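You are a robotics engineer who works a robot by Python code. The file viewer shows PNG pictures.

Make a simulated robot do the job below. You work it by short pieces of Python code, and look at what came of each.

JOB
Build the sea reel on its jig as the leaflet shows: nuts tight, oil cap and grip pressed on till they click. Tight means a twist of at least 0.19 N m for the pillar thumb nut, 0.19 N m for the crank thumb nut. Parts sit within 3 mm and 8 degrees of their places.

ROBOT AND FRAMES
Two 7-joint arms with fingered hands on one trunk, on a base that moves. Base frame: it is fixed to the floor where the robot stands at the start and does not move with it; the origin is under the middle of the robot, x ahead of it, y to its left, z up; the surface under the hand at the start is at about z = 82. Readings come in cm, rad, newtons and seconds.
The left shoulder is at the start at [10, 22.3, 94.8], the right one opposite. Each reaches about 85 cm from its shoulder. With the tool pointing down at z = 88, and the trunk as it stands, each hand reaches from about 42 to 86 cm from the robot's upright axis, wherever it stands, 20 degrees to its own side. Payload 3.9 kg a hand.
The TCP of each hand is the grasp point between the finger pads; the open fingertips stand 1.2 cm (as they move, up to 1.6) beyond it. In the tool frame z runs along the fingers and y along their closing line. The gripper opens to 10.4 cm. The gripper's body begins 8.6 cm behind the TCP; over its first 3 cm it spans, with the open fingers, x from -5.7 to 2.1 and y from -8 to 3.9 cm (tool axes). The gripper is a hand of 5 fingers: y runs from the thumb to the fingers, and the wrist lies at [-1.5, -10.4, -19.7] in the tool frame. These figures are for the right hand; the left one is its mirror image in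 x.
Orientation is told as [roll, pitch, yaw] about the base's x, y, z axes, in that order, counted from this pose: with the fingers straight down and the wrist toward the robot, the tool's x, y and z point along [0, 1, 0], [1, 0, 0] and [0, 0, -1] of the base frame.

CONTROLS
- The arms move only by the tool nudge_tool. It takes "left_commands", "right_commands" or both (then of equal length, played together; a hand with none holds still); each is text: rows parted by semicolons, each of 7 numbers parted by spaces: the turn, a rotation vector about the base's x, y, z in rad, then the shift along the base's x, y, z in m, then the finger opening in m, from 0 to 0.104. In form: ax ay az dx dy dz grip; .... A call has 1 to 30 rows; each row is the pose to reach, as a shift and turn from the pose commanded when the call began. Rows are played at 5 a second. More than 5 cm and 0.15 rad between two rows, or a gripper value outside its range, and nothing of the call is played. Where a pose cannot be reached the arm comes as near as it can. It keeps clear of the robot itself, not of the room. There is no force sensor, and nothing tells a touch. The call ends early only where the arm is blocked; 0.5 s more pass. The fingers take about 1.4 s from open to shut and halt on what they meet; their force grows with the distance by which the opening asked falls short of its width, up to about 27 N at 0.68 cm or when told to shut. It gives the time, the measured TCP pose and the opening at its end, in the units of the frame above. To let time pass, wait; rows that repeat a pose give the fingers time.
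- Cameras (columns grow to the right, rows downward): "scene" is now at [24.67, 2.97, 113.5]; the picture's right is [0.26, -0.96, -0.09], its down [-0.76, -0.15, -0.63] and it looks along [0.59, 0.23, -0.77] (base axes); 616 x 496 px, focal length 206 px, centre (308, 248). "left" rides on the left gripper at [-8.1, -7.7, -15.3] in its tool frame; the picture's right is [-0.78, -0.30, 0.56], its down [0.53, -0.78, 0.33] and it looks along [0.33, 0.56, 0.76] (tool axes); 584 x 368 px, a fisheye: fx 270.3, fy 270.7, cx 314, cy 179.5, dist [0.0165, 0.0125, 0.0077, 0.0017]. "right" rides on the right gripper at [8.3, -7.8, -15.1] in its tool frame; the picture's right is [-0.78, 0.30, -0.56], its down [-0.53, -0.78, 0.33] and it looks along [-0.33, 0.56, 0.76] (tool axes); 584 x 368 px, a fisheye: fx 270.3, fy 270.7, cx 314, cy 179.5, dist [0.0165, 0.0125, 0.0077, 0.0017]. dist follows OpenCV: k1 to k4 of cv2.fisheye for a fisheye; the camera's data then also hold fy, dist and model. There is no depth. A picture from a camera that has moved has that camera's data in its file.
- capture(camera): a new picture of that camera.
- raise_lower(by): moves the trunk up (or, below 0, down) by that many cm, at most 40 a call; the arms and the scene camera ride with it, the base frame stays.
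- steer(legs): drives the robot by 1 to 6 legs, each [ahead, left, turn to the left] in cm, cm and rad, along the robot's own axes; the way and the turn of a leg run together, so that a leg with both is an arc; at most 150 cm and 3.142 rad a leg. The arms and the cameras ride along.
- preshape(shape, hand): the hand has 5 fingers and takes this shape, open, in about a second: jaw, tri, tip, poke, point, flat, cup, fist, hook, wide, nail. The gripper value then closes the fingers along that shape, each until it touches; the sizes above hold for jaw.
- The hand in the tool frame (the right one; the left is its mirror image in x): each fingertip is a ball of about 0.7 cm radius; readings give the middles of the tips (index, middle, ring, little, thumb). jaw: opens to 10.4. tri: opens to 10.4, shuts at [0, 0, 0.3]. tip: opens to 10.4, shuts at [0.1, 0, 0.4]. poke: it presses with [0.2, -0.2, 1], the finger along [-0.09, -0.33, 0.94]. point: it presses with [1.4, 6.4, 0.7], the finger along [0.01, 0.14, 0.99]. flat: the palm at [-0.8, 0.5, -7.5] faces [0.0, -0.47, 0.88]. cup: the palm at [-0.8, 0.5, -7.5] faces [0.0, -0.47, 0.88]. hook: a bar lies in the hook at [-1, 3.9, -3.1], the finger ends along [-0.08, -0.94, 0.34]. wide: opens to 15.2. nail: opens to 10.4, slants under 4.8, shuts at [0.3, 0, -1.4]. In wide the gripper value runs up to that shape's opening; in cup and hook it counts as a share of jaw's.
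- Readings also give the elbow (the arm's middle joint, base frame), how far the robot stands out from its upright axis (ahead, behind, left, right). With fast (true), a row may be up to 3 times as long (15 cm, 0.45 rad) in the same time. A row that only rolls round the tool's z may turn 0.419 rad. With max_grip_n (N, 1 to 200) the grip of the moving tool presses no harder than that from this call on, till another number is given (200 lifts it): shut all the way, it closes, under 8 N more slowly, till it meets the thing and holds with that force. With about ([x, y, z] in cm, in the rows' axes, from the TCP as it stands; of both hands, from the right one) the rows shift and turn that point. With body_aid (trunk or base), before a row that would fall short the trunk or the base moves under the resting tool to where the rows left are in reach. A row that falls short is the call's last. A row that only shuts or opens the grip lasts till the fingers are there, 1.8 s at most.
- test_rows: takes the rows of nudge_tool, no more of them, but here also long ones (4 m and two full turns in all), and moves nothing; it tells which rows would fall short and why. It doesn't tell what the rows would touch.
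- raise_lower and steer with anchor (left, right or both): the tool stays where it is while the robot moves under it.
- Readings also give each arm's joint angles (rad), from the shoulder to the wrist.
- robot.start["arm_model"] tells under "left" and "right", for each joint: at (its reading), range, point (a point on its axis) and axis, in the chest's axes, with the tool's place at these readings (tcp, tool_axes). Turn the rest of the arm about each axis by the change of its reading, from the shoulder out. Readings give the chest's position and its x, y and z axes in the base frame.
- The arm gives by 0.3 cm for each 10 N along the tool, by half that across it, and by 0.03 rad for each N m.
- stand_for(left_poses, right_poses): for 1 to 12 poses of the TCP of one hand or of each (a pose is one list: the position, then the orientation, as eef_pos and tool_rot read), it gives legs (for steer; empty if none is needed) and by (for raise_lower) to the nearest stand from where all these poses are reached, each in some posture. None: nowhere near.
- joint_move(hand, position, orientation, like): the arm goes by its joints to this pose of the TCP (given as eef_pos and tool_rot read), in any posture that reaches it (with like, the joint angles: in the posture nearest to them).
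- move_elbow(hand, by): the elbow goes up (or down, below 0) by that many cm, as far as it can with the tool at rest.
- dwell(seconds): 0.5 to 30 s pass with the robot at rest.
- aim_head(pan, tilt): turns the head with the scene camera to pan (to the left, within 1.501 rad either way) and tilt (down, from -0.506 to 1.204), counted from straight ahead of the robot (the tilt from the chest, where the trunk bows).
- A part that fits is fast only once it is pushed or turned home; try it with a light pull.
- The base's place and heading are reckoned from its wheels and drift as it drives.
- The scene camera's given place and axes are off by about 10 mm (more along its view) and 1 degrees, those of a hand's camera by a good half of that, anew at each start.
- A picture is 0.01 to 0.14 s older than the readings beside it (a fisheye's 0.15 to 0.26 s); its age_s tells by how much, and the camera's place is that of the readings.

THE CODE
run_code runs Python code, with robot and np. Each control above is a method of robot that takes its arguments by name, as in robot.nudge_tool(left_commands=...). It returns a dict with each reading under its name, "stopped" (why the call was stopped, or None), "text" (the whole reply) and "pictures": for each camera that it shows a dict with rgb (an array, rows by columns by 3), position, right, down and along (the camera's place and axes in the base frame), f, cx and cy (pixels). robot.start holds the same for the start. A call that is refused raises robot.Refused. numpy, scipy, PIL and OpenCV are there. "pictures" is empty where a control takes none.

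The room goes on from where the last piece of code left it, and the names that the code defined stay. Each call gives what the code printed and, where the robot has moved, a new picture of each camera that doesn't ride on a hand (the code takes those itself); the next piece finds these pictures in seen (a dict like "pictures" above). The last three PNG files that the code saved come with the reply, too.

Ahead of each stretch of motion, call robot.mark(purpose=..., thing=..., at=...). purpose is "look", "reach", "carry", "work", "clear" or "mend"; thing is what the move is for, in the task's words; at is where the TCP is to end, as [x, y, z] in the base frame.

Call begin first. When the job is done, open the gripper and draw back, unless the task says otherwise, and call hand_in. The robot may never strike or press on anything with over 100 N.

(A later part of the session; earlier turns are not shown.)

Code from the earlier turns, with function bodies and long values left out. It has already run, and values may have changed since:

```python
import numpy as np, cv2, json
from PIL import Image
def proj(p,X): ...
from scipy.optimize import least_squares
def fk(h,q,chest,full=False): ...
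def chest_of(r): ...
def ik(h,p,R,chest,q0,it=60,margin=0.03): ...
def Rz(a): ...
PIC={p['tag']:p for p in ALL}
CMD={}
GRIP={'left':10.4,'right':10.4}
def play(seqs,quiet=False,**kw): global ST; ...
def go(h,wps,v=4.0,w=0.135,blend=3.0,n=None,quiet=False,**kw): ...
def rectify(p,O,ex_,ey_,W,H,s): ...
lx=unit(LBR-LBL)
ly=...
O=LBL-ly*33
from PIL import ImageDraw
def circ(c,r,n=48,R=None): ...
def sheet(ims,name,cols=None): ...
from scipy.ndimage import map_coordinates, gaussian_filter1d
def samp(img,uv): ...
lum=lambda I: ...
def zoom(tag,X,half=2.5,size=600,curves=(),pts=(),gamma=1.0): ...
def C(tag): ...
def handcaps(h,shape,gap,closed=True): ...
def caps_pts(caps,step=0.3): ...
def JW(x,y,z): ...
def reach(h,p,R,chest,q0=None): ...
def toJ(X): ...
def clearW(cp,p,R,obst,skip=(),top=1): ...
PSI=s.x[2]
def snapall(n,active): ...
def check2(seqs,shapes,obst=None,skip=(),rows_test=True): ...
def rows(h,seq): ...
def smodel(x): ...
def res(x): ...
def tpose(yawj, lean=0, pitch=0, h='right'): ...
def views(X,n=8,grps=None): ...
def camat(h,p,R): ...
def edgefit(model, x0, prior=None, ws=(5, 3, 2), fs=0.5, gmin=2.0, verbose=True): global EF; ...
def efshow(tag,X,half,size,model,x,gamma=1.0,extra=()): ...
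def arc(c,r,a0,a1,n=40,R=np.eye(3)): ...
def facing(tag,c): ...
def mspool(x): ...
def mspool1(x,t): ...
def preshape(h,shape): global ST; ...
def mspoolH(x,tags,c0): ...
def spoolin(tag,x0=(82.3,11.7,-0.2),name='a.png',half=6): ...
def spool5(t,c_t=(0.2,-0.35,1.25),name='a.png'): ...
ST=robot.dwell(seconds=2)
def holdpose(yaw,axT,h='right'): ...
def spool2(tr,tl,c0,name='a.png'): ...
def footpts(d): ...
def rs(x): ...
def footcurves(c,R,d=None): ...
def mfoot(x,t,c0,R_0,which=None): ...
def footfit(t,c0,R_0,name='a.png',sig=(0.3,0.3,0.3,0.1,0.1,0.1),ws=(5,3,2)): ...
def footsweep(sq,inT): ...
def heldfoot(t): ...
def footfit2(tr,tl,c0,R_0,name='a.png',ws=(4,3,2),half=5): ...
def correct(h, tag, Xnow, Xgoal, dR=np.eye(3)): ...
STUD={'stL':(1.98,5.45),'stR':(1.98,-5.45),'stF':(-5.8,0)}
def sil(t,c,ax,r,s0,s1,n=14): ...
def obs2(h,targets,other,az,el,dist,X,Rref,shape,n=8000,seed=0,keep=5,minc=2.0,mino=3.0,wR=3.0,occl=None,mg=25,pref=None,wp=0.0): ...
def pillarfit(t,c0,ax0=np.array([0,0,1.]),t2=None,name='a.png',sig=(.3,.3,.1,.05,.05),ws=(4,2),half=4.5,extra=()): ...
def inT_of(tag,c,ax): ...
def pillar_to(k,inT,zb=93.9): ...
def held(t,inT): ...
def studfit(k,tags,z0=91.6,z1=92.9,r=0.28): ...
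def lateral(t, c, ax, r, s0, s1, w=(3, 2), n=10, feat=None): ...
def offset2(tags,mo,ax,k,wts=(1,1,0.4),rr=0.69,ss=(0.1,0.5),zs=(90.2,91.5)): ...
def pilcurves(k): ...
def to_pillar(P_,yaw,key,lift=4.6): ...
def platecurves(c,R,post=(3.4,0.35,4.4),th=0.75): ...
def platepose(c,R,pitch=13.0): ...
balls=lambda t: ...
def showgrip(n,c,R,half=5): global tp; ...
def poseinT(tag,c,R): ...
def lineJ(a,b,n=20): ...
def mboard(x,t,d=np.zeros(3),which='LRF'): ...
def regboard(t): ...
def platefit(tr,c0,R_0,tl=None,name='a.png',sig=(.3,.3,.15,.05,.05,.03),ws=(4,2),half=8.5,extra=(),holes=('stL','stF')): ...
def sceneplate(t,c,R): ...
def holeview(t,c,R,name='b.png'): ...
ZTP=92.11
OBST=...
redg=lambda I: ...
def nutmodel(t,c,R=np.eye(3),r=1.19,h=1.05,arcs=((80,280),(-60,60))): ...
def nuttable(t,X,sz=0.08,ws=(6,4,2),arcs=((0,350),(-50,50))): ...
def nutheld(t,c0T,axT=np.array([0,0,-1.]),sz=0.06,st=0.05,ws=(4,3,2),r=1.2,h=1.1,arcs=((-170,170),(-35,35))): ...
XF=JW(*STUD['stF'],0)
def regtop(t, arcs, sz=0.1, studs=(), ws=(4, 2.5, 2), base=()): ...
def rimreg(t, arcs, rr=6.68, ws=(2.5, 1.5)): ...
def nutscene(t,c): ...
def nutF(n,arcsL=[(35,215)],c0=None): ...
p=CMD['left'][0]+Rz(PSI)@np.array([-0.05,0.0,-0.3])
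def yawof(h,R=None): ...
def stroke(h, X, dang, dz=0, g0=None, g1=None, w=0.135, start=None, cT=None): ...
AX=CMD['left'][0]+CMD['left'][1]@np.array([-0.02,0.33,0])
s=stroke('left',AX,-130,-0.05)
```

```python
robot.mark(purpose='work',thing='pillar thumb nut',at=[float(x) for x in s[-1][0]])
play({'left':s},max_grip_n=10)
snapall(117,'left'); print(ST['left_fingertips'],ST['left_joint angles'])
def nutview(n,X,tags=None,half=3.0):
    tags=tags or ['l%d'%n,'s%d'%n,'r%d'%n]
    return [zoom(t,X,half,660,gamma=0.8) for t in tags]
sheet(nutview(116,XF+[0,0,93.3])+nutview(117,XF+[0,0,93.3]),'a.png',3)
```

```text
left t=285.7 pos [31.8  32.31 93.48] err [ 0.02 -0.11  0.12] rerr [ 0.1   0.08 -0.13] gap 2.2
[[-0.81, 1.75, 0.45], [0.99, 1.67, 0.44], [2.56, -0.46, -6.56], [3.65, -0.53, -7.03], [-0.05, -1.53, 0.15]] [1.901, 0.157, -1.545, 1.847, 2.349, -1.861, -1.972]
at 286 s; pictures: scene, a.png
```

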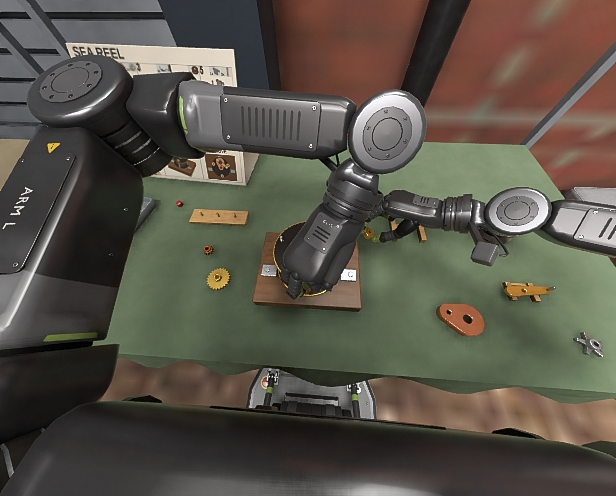

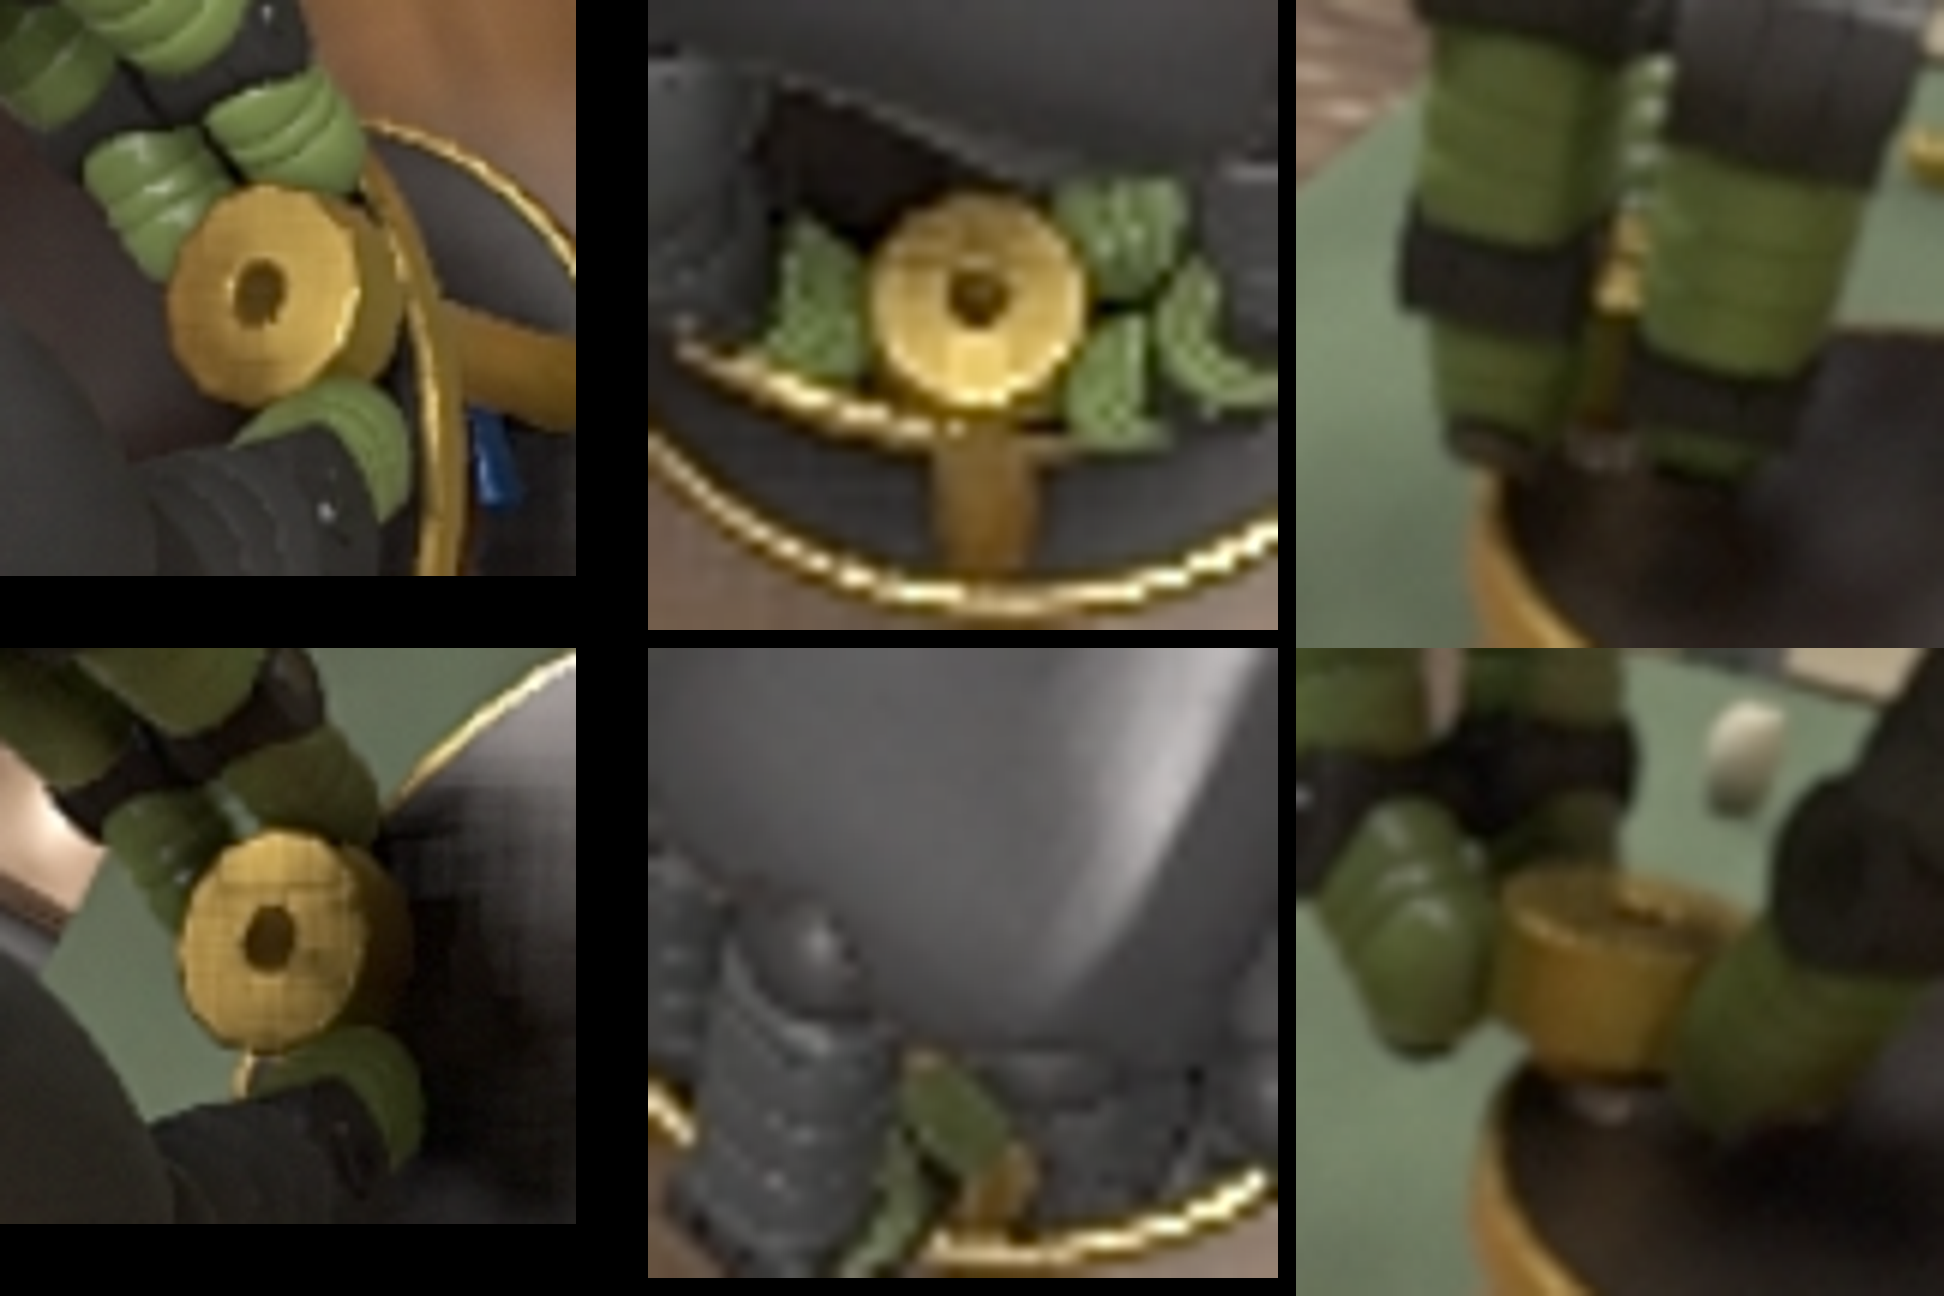

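```python
def nutside(t,X,z0,a_top=(-70,20),a_bot=(-60,15),a_far=(150,250),show_=True,ws=(3,2)):
    a=facing(t,X)
    def m(x):
        c=np.r_[X[:2]+x[2:4],x[0]]
        o=[(t,arc(c-[0,0,x[1]],1.17,a+a_bot[0],a+a_bot[1],14),lum,0)]
        if a_far: o.append((t,arc(c,1.17,a+a_far[0],a+a_far[1],14),None,0))
        return o
    x=edgefit(m,[z0,1.0,0,0],prior=lambda x:[(x[1]-1.0)/0.1,x[2]/.02,x[3]/.02],ws=ws,gmin=1)
    print(t,'top %.2f bottom %.2f'%(x[0],x[0]-x[1]))
    return efshow(t,np.r_[X[:2],93.1],2.2,800,m,x,gamma=0.7,extra=[(circ(np.r_[X[:2],ZTP],0.29),'red'),(circ(np.r_[X[:2],ZTP],1.17),'red')])
regtop('r117',[(-170,-30)],studs=('stR',))
i1=nutside('r117',XF,93.65); i2=nutside('r116',XF,93.65,a_bot=(-8,12),a_far=None)
sheet([i1,i2],'a.png')
```

```text
fit [-0.09  0.18 -0.05] mad 0.17 n [56, 6, 6]
fit [93.61  0.74  0.01  0.  ] mad 0.35 n [14, 8]
r117 top 93.61 bottom 92.87
fit [93.7  1.  -0.  -0. ] mad 0.15 n [14]
r116 top 93.70 bottom 92.70
at 286 s; pictures: a.png
```

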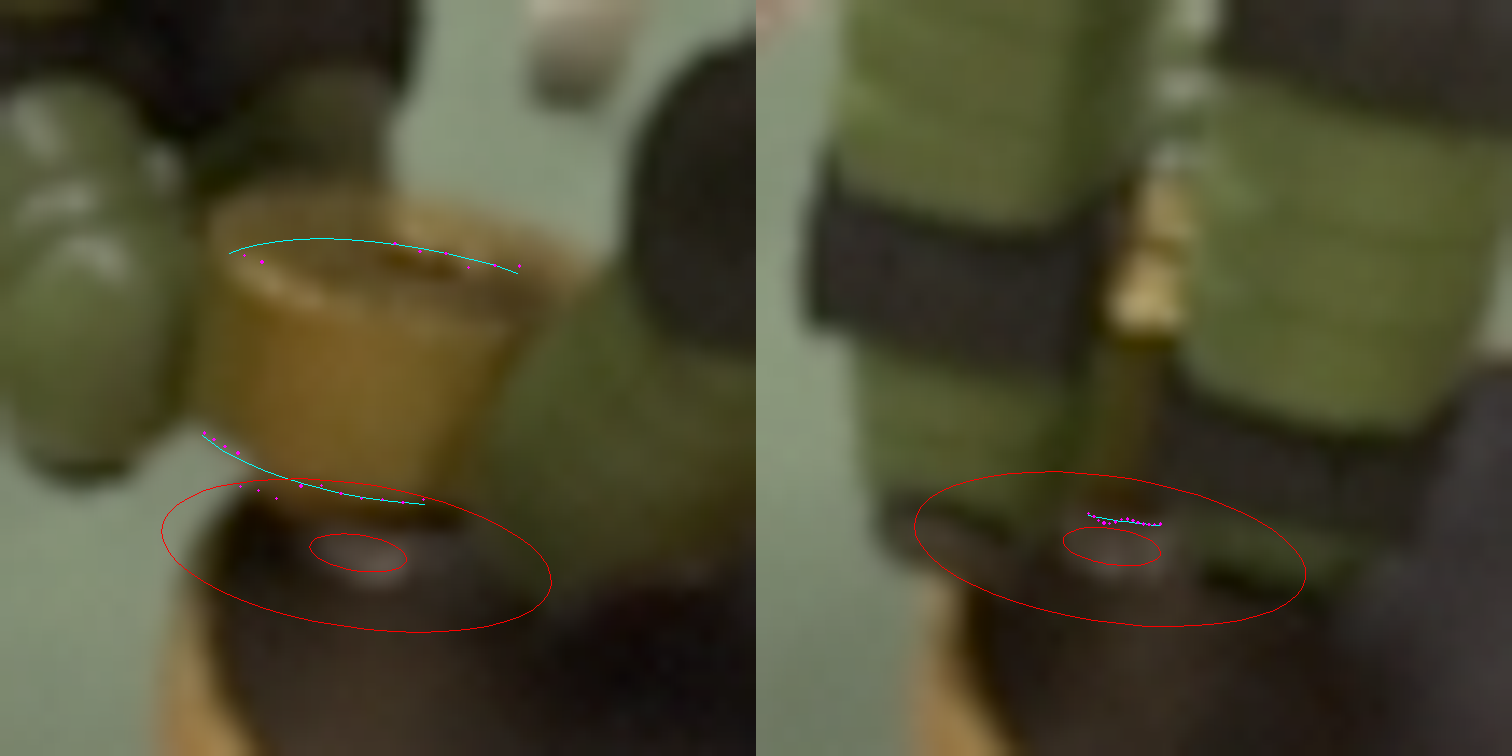

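```python
def alignimg(t,tref,box):
    a=cv2.cvtColor(PIC[tref]['rgb'],cv2.COLOR_RGB2GRAY).astype(np.float32); b=cv2.cvtColor(PIC[t]['rgb'],cv2.COLOR_RGB2GRAY).astype(np.float32)
    mask=np.zeros(a.shape,np.uint8); mask[box[1]:box[3],box[0]:box[2]]=255
    W=np.eye(2,3,dtype=np.float32); cc,W=cv2.findTransformECC(a,b,W,cv2.MOTION_TRANSLATION,(3,100,1e-6),mask,1); return W[:,2]
def cropA(t,d,cx,cy,hp,s,gamma=0.7,lines=()):
    M=np.array([[1/s,0,cx-hp+d[0]],[0,1/s,cy-hp+d[1]]],np.float32)
    im=cv2.warpAffine(PIC[t]['rgb'],M,(2*hp*s,2*hp*s),flags=cv2.INTER_CUBIC|cv2.WARP_INVERSE_MAP)
    im=Image.fromarray(((im/255.)**gamma*255).astype(np.uint8)); dr=ImageDraw.Draw(im)
    for y in lines: dr.line([0,y,2*hp*s,y],fill='red')
    return im
ims=[]
for t in ('r114','r115','r116','r117'):
    d=alignimg(t,'r111',(110,82,280,200)); print(t,d); ims.append(cropA(t,d,137,52,20,12,lines=(150,250,350)))
sheet(ims,'a.png',4)
print(proj(C('r117'),np.array([XF+[0,0,92.11],XF+[0,0,93.11]])))
```

```text
r114 [0.23 0.36]
r115 [-0.22  0.18]
r116 [-0.21  0.34]
r117 [ 0.88 -0.5 ]
[[134.1   63.98]
 [136.47  52.32]]
at 286 s; pictures: a.png
```

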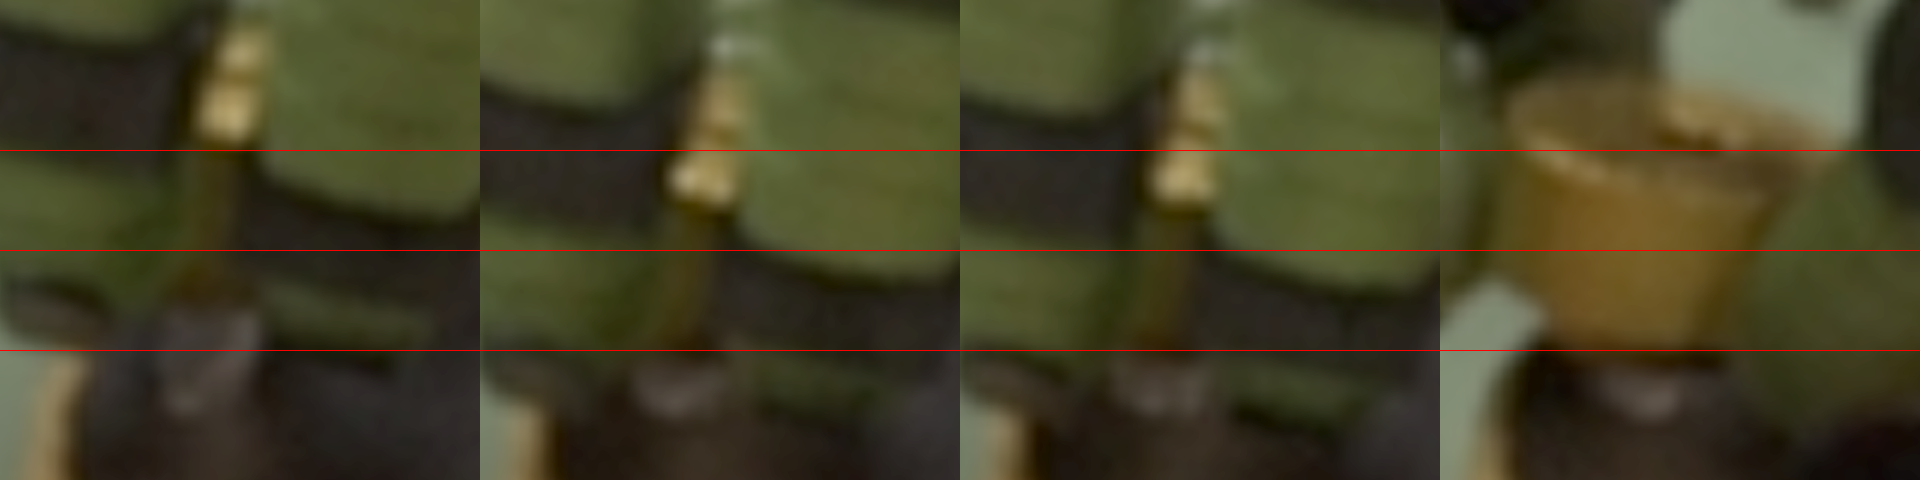

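```python
def roll(h,p,y0,y1,g,w,dz=0):
    n=int(np.ceil(abs(np.radians(y1-y0))/w+0.8)); wt=np.ones(n); wt[0]=0.6; wt[-1]=0.6; cs=np.cumsum(wt)/wt.sum()
    return [(p+[0,0,dz*a],tpose(y0+(y1-y0)*a,h=h),g) for a in cs]
pA=np.r_[XF[:2]+(Rz(PSI)@[-0.03,0.0,0])[:2],93.45]
s=[(CMD['left'][0],CMD['left'][1],3.8),(pA,tpose(-210,h='left'),3.8)]+roll('left',pA,-210,-85,3.8,0.3)
check2({'left':s},{'left':('tri',3.8),'right':('tri',2.2)},skip=('stF','top'))
robot.mark(purpose='work',thing='pillar thumb nut',at=[float(x) for x in pA])
play({'left':s})
snapall(118,'left'); print(ST['left_fingertips'])
d=alignimg('r118','r111',(110,82,280,200))
sheet(nutview(118,XF+[0,0,93.3],['l118','s118'])+[cropA('r118',d,137,52,20,12,lines=(150,250,350))],'b.png',3)
```

```text
11 rows {'left': (0.9, 'spindle', 'tprox', 4), 'right': (99,), 'both': (12.0, 0)}
every row is in reach
left t=289.3 pos [31.56 32.36 93.5 ] err [ 0.04 -0.19  0.05] rerr [-0.06 -0.01 -0.12] gap 3.84
[[-0.83, 2.59, 0.41], [0.74, 2.67, 0.33], [2.52, -0.63, -5.53], [3.73, -0.75, -6.16], [0.04, -2.72, 0.3]]
at 289 s; pictures: scene, b.png
```

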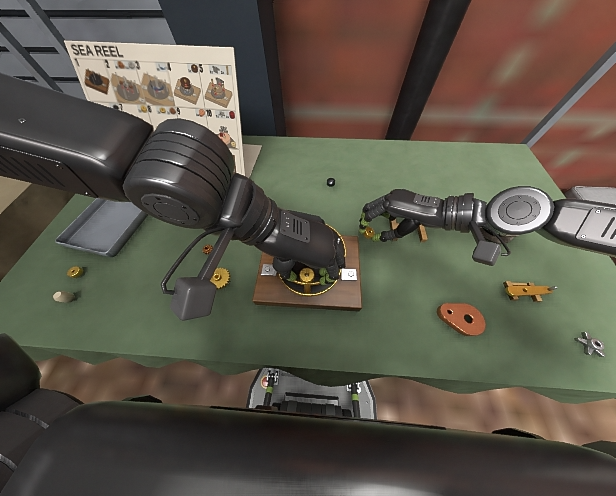

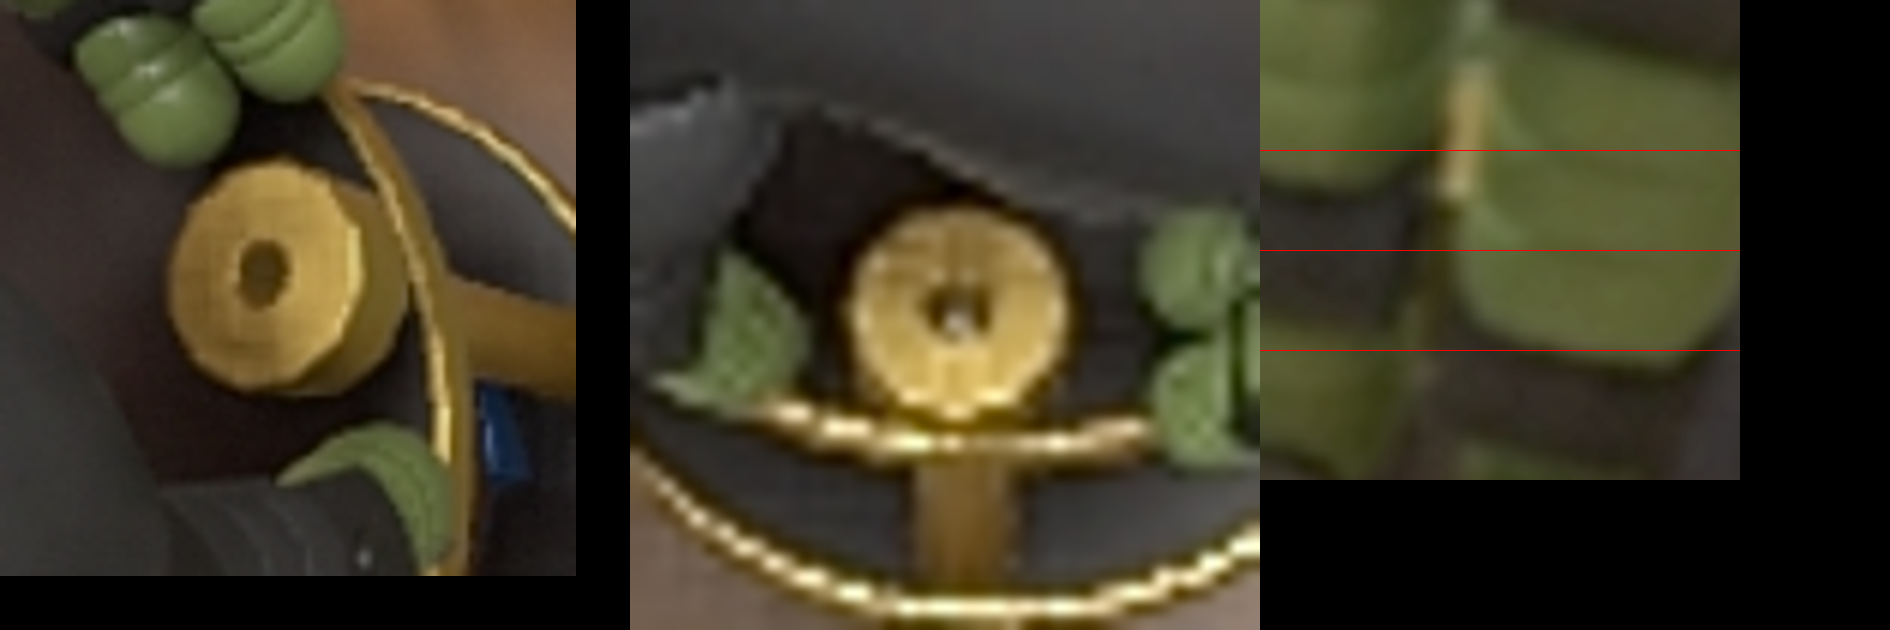

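View /workdir/runs/start0/b.png

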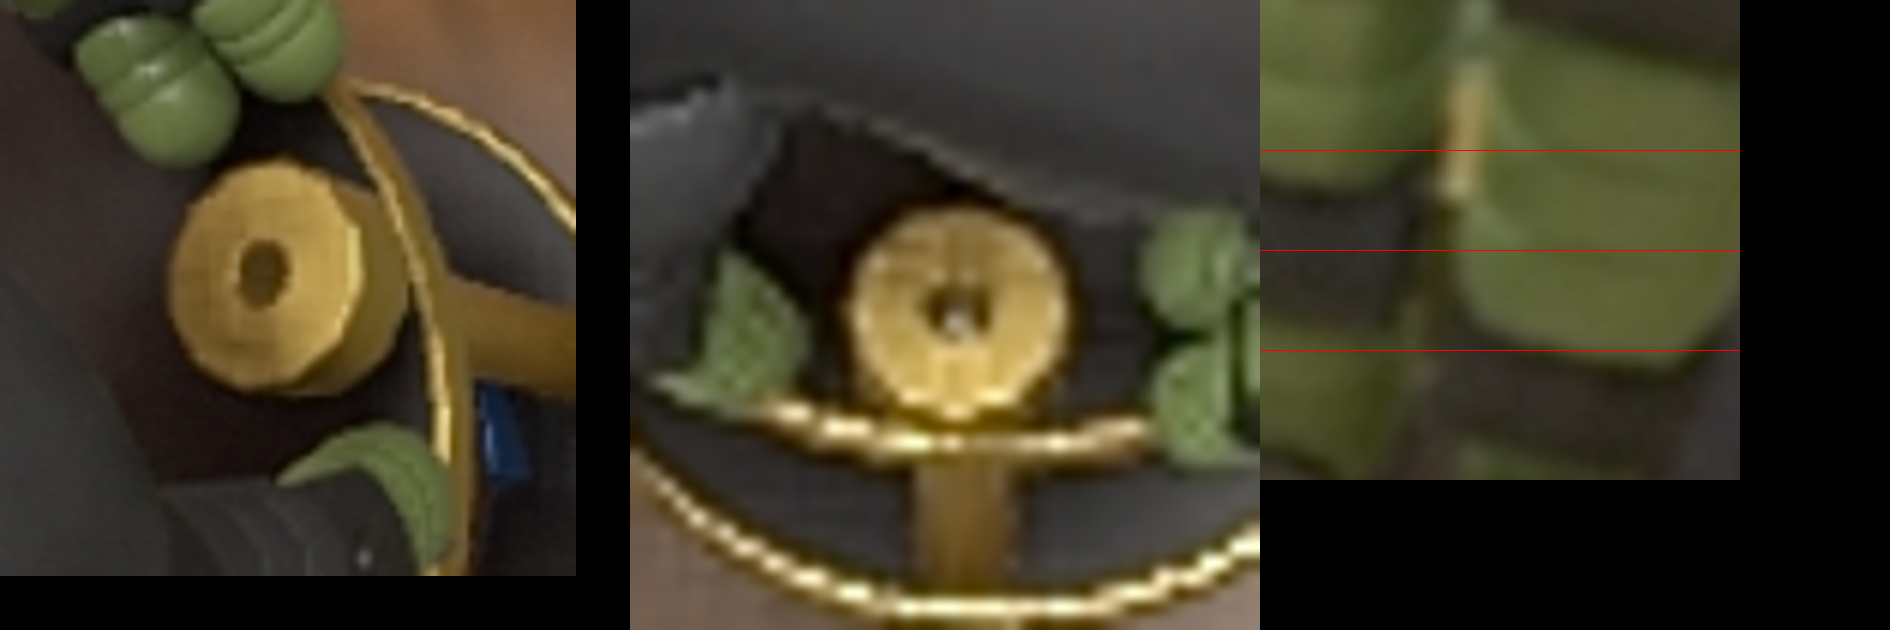

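```python
def nutstud(t,X,z0,h=1.1,arcs=((-175,175),(-45,45)),ws=(4,2.5,2)):
    a=np.radians(facing(t,X)); v=np.array([-np.sin(a),np.cos(a),0])
    m=lambda x:nutmodel(t,np.r_[X[:2],x[0]]+x[1]*v,r=x[2],h=x[3],arcs=arcs)
    x=edgefit(m,[z0,0,1.2,h],prior=lambda x:[x[1]/.2,(x[2]-1.2)/.05,(x[3]-h)/.2],ws=ws,gmin=1,verbose=False)
    c=np.r_[X[:2],x[0]]+x[1]*v; ph,amp=phase12(t,c,x[2])
    print(t,'top %.3f side %.3f r %.3f h %.2f  phase %.1f amp %.3f'%(*x,ph,amp),'in tool',inT_of(t,c,np.array([0,0,1.]))[0])
    return c,efshow(t,c,2.2,660,m,x)
def phase12(t,c,r,N=12,rng=(70,290)):
    q=C(t); a=np.radians(facing(t,c)+np.linspace(*rng,150)); rr=r+np.linspace(-0.16,0.16,41)
    D=np.c_[np.cos(a),np.sin(a),0*a]; I=samp(q['rgb'],proj(q,(c+D[:,None]*rr[None,:,None]).reshape(-1,3)).reshape(len(a),len(rr),2))
    G=np.abs(np.gradient(gaussian_filter1d(I[...,0].astype(float),2,axis=1),axis=1)); G=np.maximum(G-0.5*G.max(1,keepdims=True),0); re=(G*rr).sum(1)/(G.sum(1)+1e-9)
    A=np.c_[np.cos(N*a),np.sin(N*a),np.ones_like(a),np.cos(a),np.sin(a),np.cos(2*a),np.sin(2*a)]
    s=least_squares(lambda x:A@x-re,np.linalg.lstsq(A,re,rcond=None)[0],loss='cauchy',f_scale=0.015).x
    return ((np.degrees(np.arctan2(s[1],s[0]))/N-9.37)%(360/N)),np.hypot(s[0],s[1])
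regtop('l118',[(35,215)]); c,i1=nutstud('l118',XF,93.85)
c,i2=nutstud('l116',XF,93.85)
for N in (8,10,12,14,16): print(N,phase12('l118',nutstud('l118',XF,93.85)[0],1.2,N))
sheet([i1,i2],'a.png')
```

```text
fit [ 0.1   0.03 -0.06] mad 0.10 n [63]
l118 top 93.960 side -0.004 r 1.192 h 1.02  phase 0.9 amp 0.013 in tool [-0.06 -0.19 -0.48]
l116 top 93.835 side -0.107 r 1.182 h 1.02  phase 10.0 amp 0.024 in tool [-0.12  0.22 -0.27]
l118 top 93.960 side -0.004 r 1.192 h 1.02  phase 0.9 amp 0.013 in tool [-0.06 -0.19 -0.48]
8 (np.float64(34.0247073539137), np.float64(0.0041745232555925275))
l118 top 93.960 side -0.004 r 1.192 h 1.02  phase 0.9 amp 0.013 in tool [-0.06 -0.19 -0.48]
10 (np.float64(20.831425269843503), np.float64(0.004264854970089836))
l118 top 93.960 side -0.004 r 1.192 h 1.02  phase 0.9 amp 0.013 in tool [-0.06 -0.19 -0.48]
12 (np.float64(0.8600090963231342), np.float64(0.013469271722031427))
l118 top 93.960 side -0.004 r 1.192 h 1.02  phase 0.9 amp 0.013 in tool [-0.06 -0.19 -0.48]
14 (np.float64(8.871623274113144), np.float64(0.0050861600773392905))
l118 top 93.960 side -0.004 r 1.192 h 1.02  phase 0.9 amp 0.013 in tool [-0.06 -0.19 -0.48]
16 (np.float64(19.926262684409107), np.float64(0.0034320807840262178))
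at 289 s; pictures: a.png
```

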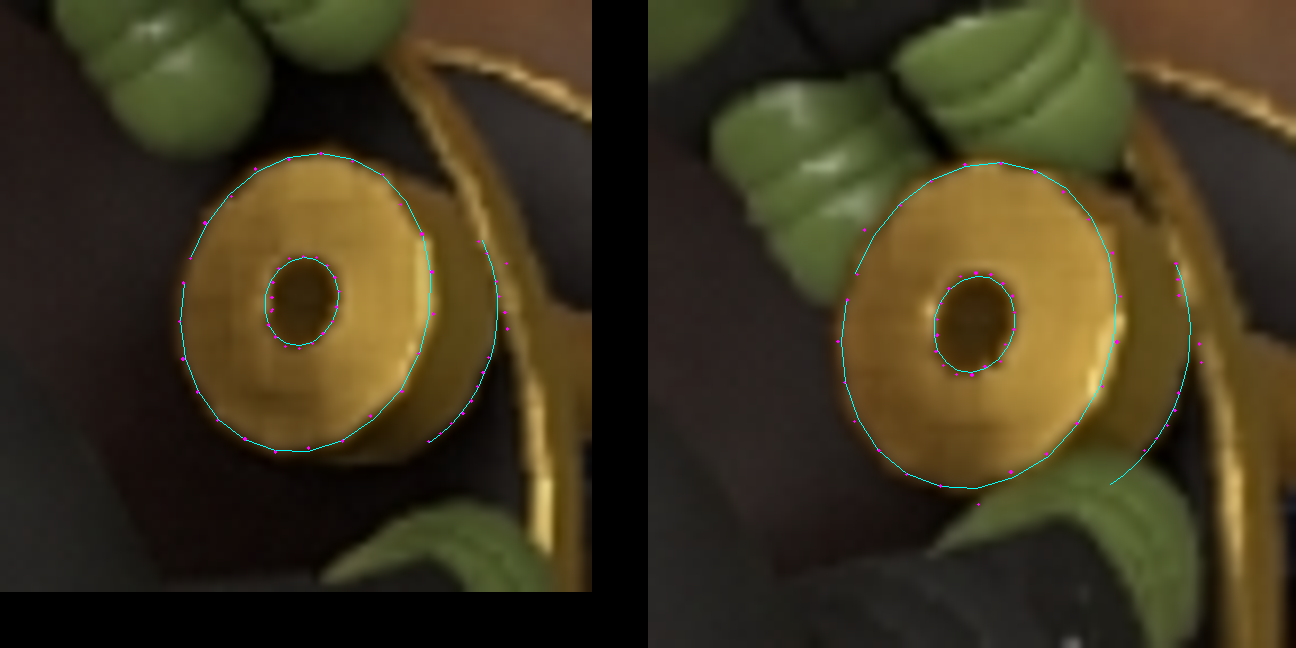

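```python
pA=np.r_[pA[:2],93.7]; R85=tpose(-85,h='left')
s=[(pA,R85,3.0),(pA,R85,0),(pA,R85,0)]
pB=pA+[0,0,-0.25]
s+=[(pB,tpose(-88,h='left'),0)]+roll('left',pB,-88,-220,0,0.2)
robot.mark(purpose='work',thing='pillar thumb nut',at=[float(x) for x in pB])
play({'left':s},max_grip_n=10)
snapall(119,'left'); print(ST['left_fingertips'])
sheet([cropA(t,alignimg(t,'r111',(110,82,280,200)),137,52,20,12,lines=(150,250,350)) for t in('r117','r119')]+[zoom('l119',XF+[0,0,93.5],3,600)],'a.png',3)
```

```text
left t=294.1 pos [31.59 32.57 93.51] err [0.07 0.02 0.06] rerr [-0.15  0.42 -0.23] gap 1.62
[[-0.9, 1.41, 0.47], [0.92, 1.47, 0.49], [2.42, -0.52, -6.52], [3.69, -0.44, -7.1], [-0.05, -1.81, 0.34]]
at 294 s; pictures: scene, a.png
```

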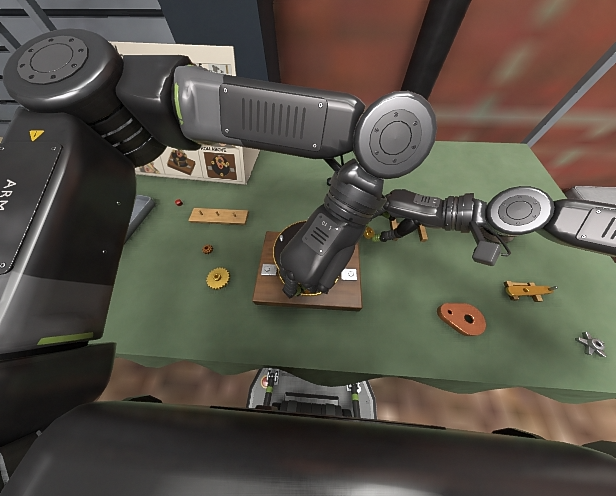

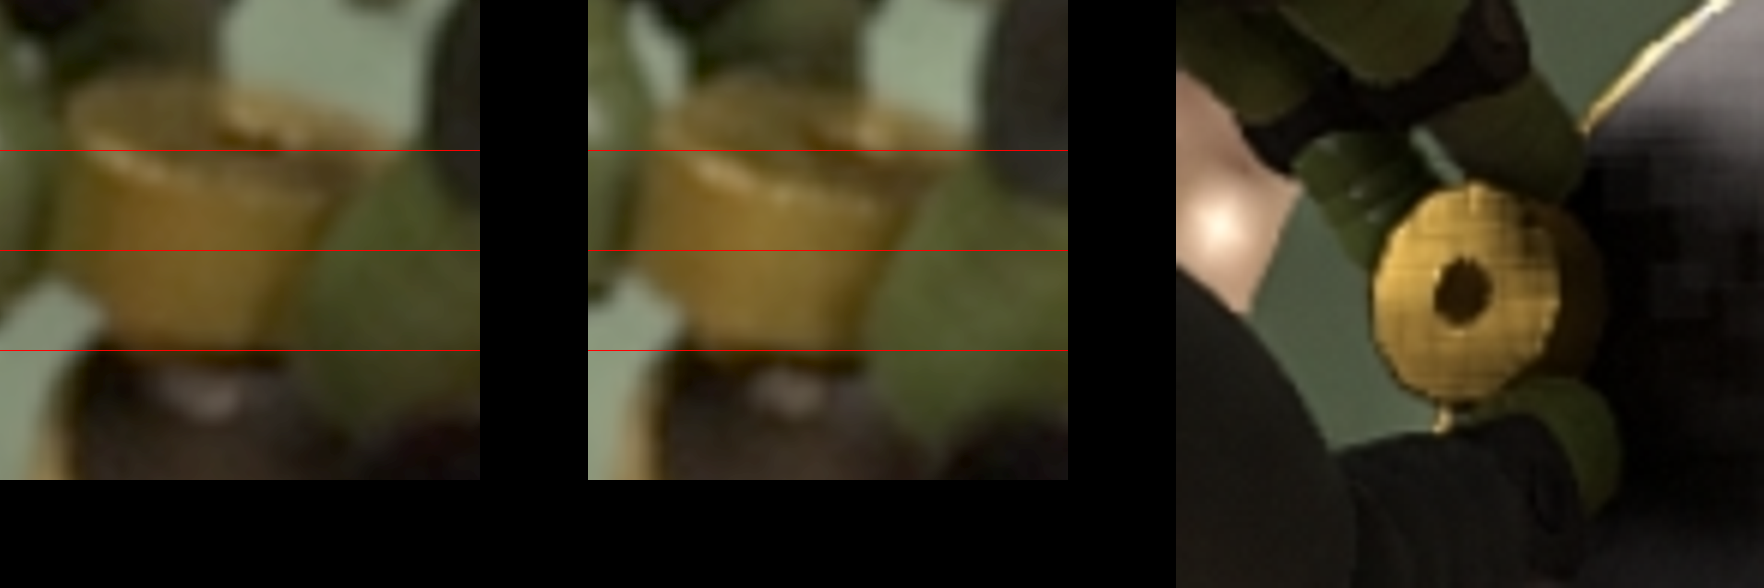

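```python
d0=alignimg('r119','r117',(110,82,280,200)); d1=alignimg('r119','r117',(124,42,139,62)); print(d0,d1,(d1-d0)/11.9)
im=rectify(PIC['l3'],O,lx,ly,46,40,35); Image.fromarray(im).save('a.png')
print([ (t,round(float(np.linalg.norm(C(t)['position']-(O+lx*12+ly*20))),1)) for t in PIC if t[0] in 'lr' and 20<proj(C(t),O+lx*12+ly*20)[0][0]<560 and 20<proj(C(t),O+lx*12+ly*20)[0][1]<350 and np.linalg.norm(C(t)['position']-(O+lx*12+ly*20))<45])
```

```text
[-1.05  1.38] [-1.36  1.98] [-0.03  0.05]
[('l2', 26.4), ('l3', 33.5)]
at 294 s; pictures: a.png
```

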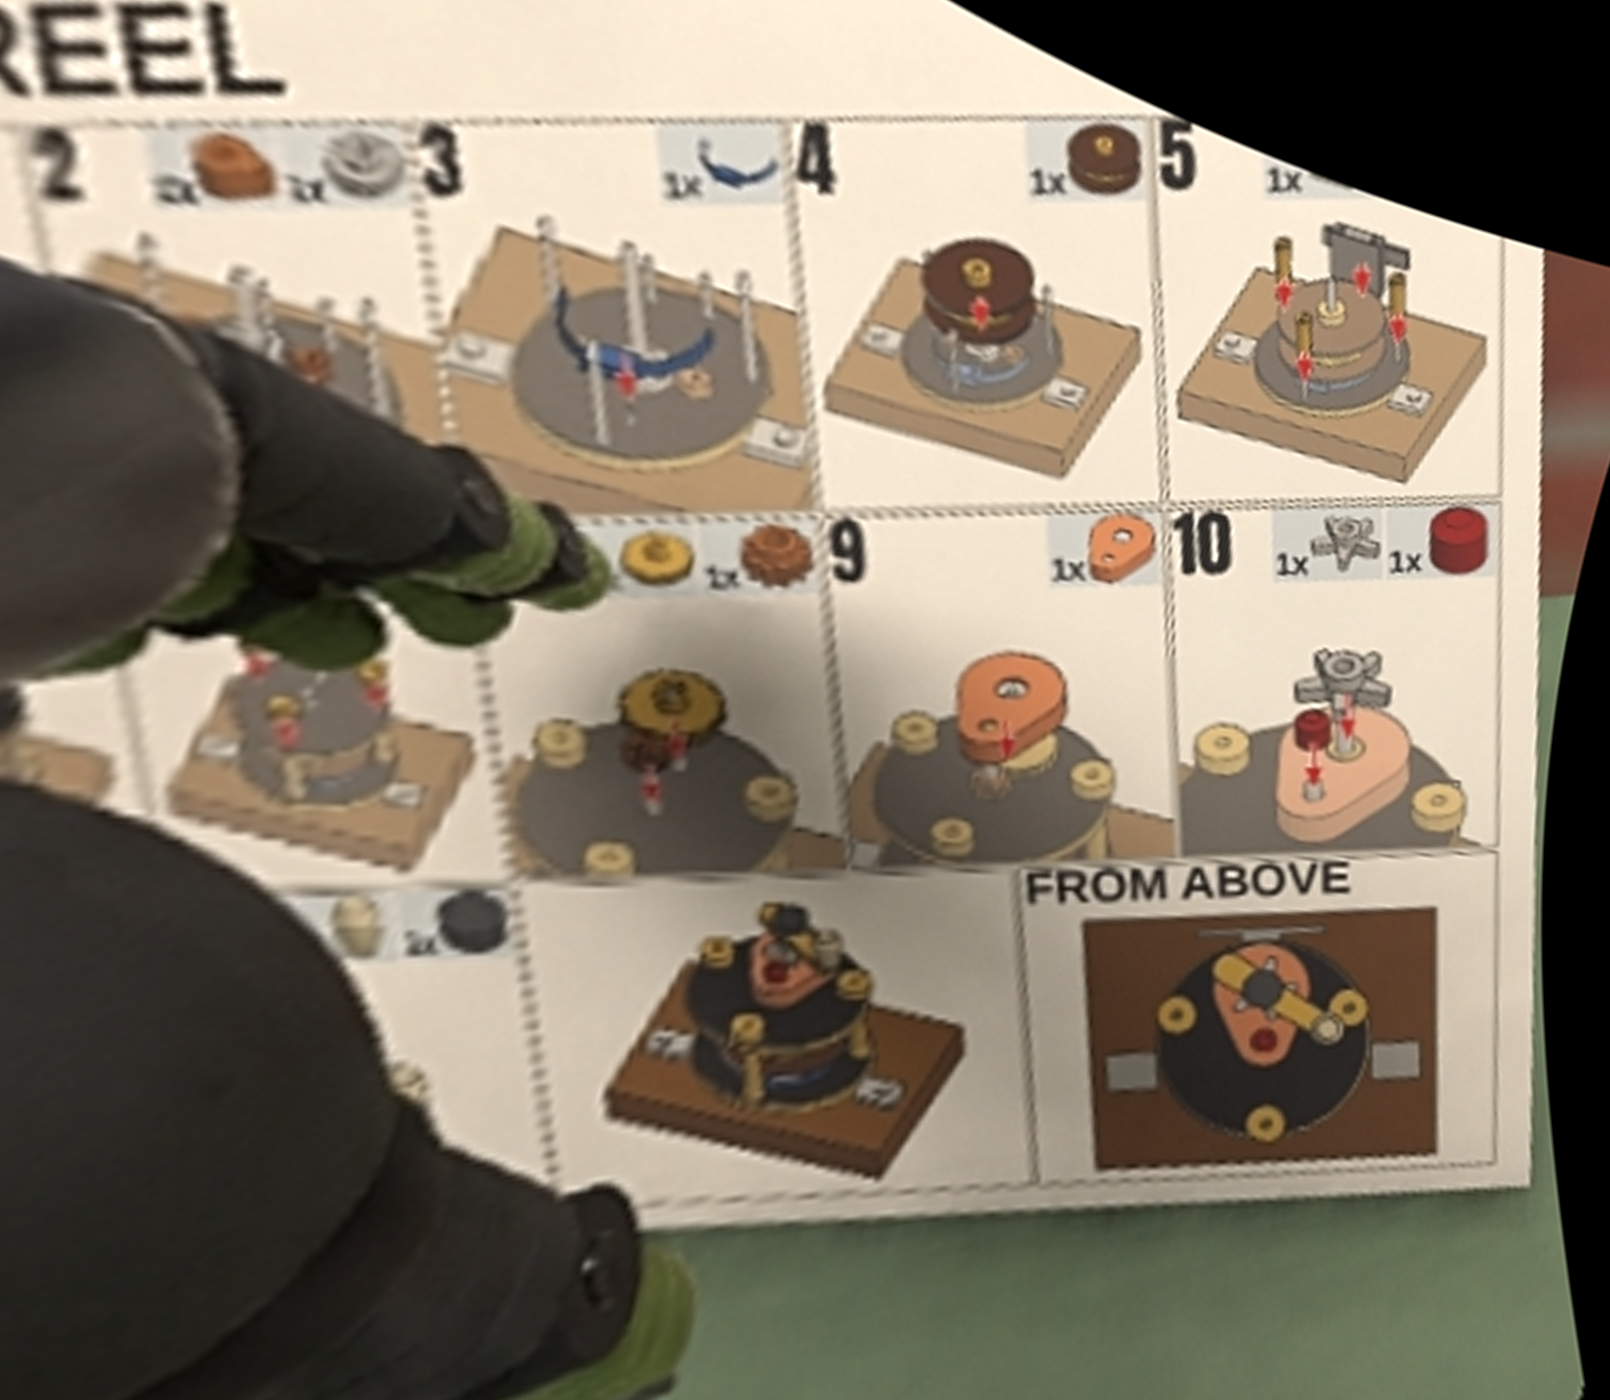

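```python
p=CMD['left'][0]+[0,0,0.6]
robot.mark(purpose='work',thing='pillar thumb nut',at=[float(x) for x in p])
go('left',[(p,)],n=2)
snapall(120,'left'); print(ST['left_fingertips'])
d0=alignimg('r120','r119',(110,82,280,200)); d1=alignimg('r120','r119',(124,42,139,62)); print(d0,d1,(d1-d0)/11.9)
sheet([cropA(t,alignimg(t,'r111',(110,82,280,200)),137,52,20,12,lines=(150,250,350)) for t in('r119','r120')]+[zoom('l120',XF+[0,0,93.5],3,600)],'a.png',3)
```

```text
left t=295.0 pos [31.43 32.55 93.78] err [-0.09  0.   -0.27] rerr [-0.15  0.42 -0.23] gap 1.6
[[-0.94, 1.53, 0.37], [0.92, 1.47, 0.49], [2.42, -0.52, -6.52], [3.69, -0.44, -7.1], [-0.05, -1.81, 0.34]]
[-0.3  -0.79] [-0.08 -0.85] [ 0.02 -0.01]
at 295 s; pictures: scene, a.png
```

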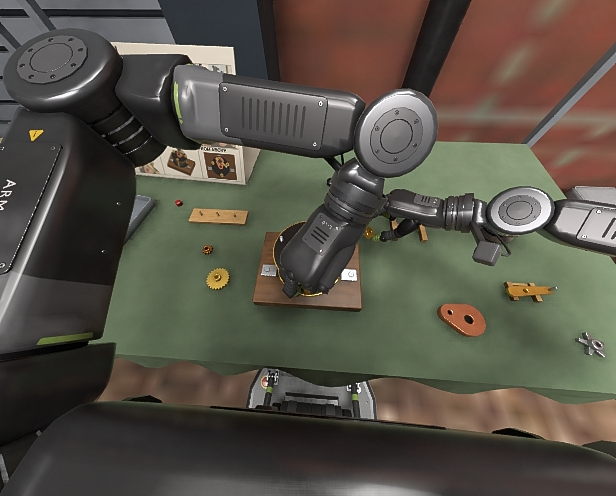

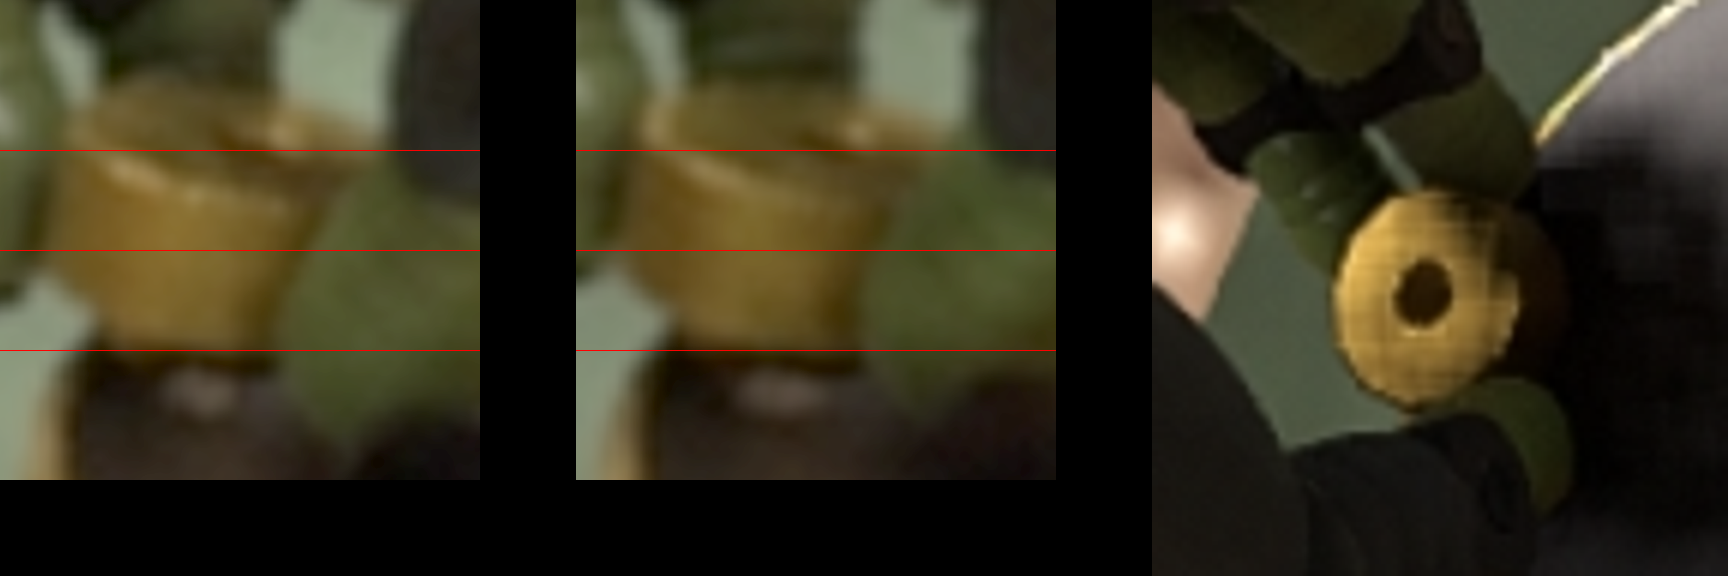

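```python
def yawrange(h,X,chest,y0,step=8):
    out=[]
    q0,e=reach(h,X,tpose(y0,h=h),chest)
    for sg in (-1,1):
        q=q0; y=y0; els=[]
        while abs(y-y0)<400:
            q2,e=ik(h,X,tpose(y+sg*step,h=h),chest,q,it=60,margin=0.05)
            if e>0.05: break
            q=q2; y+=sg*step; els.append(fk(h,q,chest,True)[2][3])
        out.append((y,np.round(q,2),np.round(toJ(els[-1])[0]) if els else None))
    return out
ch=chest_of(ST); print(ch[0],toJ(ch[0]))
for back in (0,5,8):
    c2=(ch[0]-Rz(PSI)@[back,0,0],ch[1])
    for h,k,y0 in (('left','stF',-100),('left','stL',-100),('right','stR',100),('right','post',100)):
        X=JW(*STUD[k],93.5) if k!='post' else JW(3.45,0,97.5)
        print(back,h,k,yawrange(h,X,c2,y0))
s=roll('left',pB,-220,130,3.8,0.25)
print('\n'.join(l for l in robot.test_rows(left_commands=rows('left',s))['text'].split('\n') if 'fingertips' not in l), len(s))
```

```text
[  6.1   25.59 107.15] [[-32.04  -2.73 107.15]]
0 left stF [(-284, array([ 2.14,  0.  , -1.62,  2.09,  2.06, -1.96, -2.91]), array([  2.,  17., 120.])), (-84, array([ 2.59,  0.62, -2.19,  2.44,  2.02, -0.42,  0.02]), array([-10.,  37., 127.]))]
0 left stL [(-260, array([ 2.15,  0.21, -1.79,  1.91,  2.07, -1.95, -2.93]), array([  1.,  24., 120.])), (-44, array([ 2.64,  0.73, -2.29,  2.45,  1.41, -0.63,  1.  ]), array([-12.,  40., 126.]))]
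0 right stR [(-116, array([ 2.73, -0.33, -2.45,  1.67,  2.81, -1.48,  2.95]), array([-11., -13., 132.])), (260, array([ 2.15,  0.04, -1.78,  1.75,  2.11, -1.96, -2.91]), array([  2., -24., 120.]))]
0 right post [(-108, array([ 2.66, -0.35, -2.3 ,  1.44,  2.7 , -1.69,  2.93]), array([-10., -13., 130.])), (244, array([ 2.29, -0.14, -1.89,  1.4 ,  2.38, -1.95, -2.88]), array([ -1., -19., 123.]))]
5 left stF [(-268, array([ 2.14,  0.04, -1.72,  1.88,  2.09, -1.95, -2.91]), array([ -3.,  19., 120.])), (-52, array([ 2.86,  0.35, -2.44,  2.45,  1.29, -0.25,  1.29]), array([-19.,  29., 134.]))]
5 left stL [(-244, array([ 2.16,  0.19, -1.89,  1.65,  2.13, -1.95, -2.92]), array([ -4.,  24., 120.])), (116, array([ 2.6 , -0.13, -2.47,  1.65,  2.58, -1.53,  2.95]), array([-11.,  14., 131.]))]
5 right stR [(-116, array([ 2.61, -0.33, -2.52,  1.49,  2.75, -1.56,  2.89]), array([-13., -14., 129.])), (244, array([ 2.15,  0.01, -1.9 ,  1.49,  2.19, -1.95, -2.91]), array([ -3., -24., 120.]))]
5 right post [(-108, array([ 2.53, -0.35, -2.33,  1.24,  2.6 , -1.78,  2.87]), array([-11., -13., 128.])), (228, array([ 2.3 , -0.22, -2.11,  1.12,  2.54, -1.96, -2.9 ]), array([ -6., -17., 123.]))]
8 left stF [(-260, array([ 2.15,  0.05, -1.78,  1.75,  2.11, -1.95, -2.92]), array([ -6.,  19., 120.])), (116, array([ 2.72, -0.32, -2.45,  1.67,  2.8 , -1.48,  2.95]), array([-18.,   8., 132.]))]
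8 left stL [(-236, array([ 2.16,  0.15, -1.96,  1.48,  2.18, -1.95, -2.93]), array([ -6.,  23., 120.])), (116, array([ 2.51, -0.11, -2.46,  1.52,  2.51, -1.61,  2.93]), array([-12.,  15., 129.]))]
8 right stR [(-116, array([ 2.52, -0.31, -2.52,  1.36,  2.68, -1.63,  2.88]), array([-14., -14., 128.])), (236, array([ 2.16, -0.03, -1.98,  1.32,  2.25, -1.95, -2.93]), array([ -6., -23., 120.]))]
8 right post [(-116, array([ 2.4 , -0.35, -2.34,  1.05,  2.57, -1.9 ,  2.94]), array([-12., -13., 125.])), (204, array([ 2.27, -0.26, -2.31,  0.89,  2.81, -1.96, -2.72]), array([ -9., -16., 122.]))]
left hand would fall short: row 12, 13, 14, 15, 16, 17, 18, 19, 20, 25, 26 (row 12: joint 4 at its end (1 is at the shoulder); short by 0.2 cm and 0.192 rad; another posture of the arm reaches the last pose; with body_aid the robot looks for a place from which the rows are in reach) 26
at 295 s; pictures: scene
```

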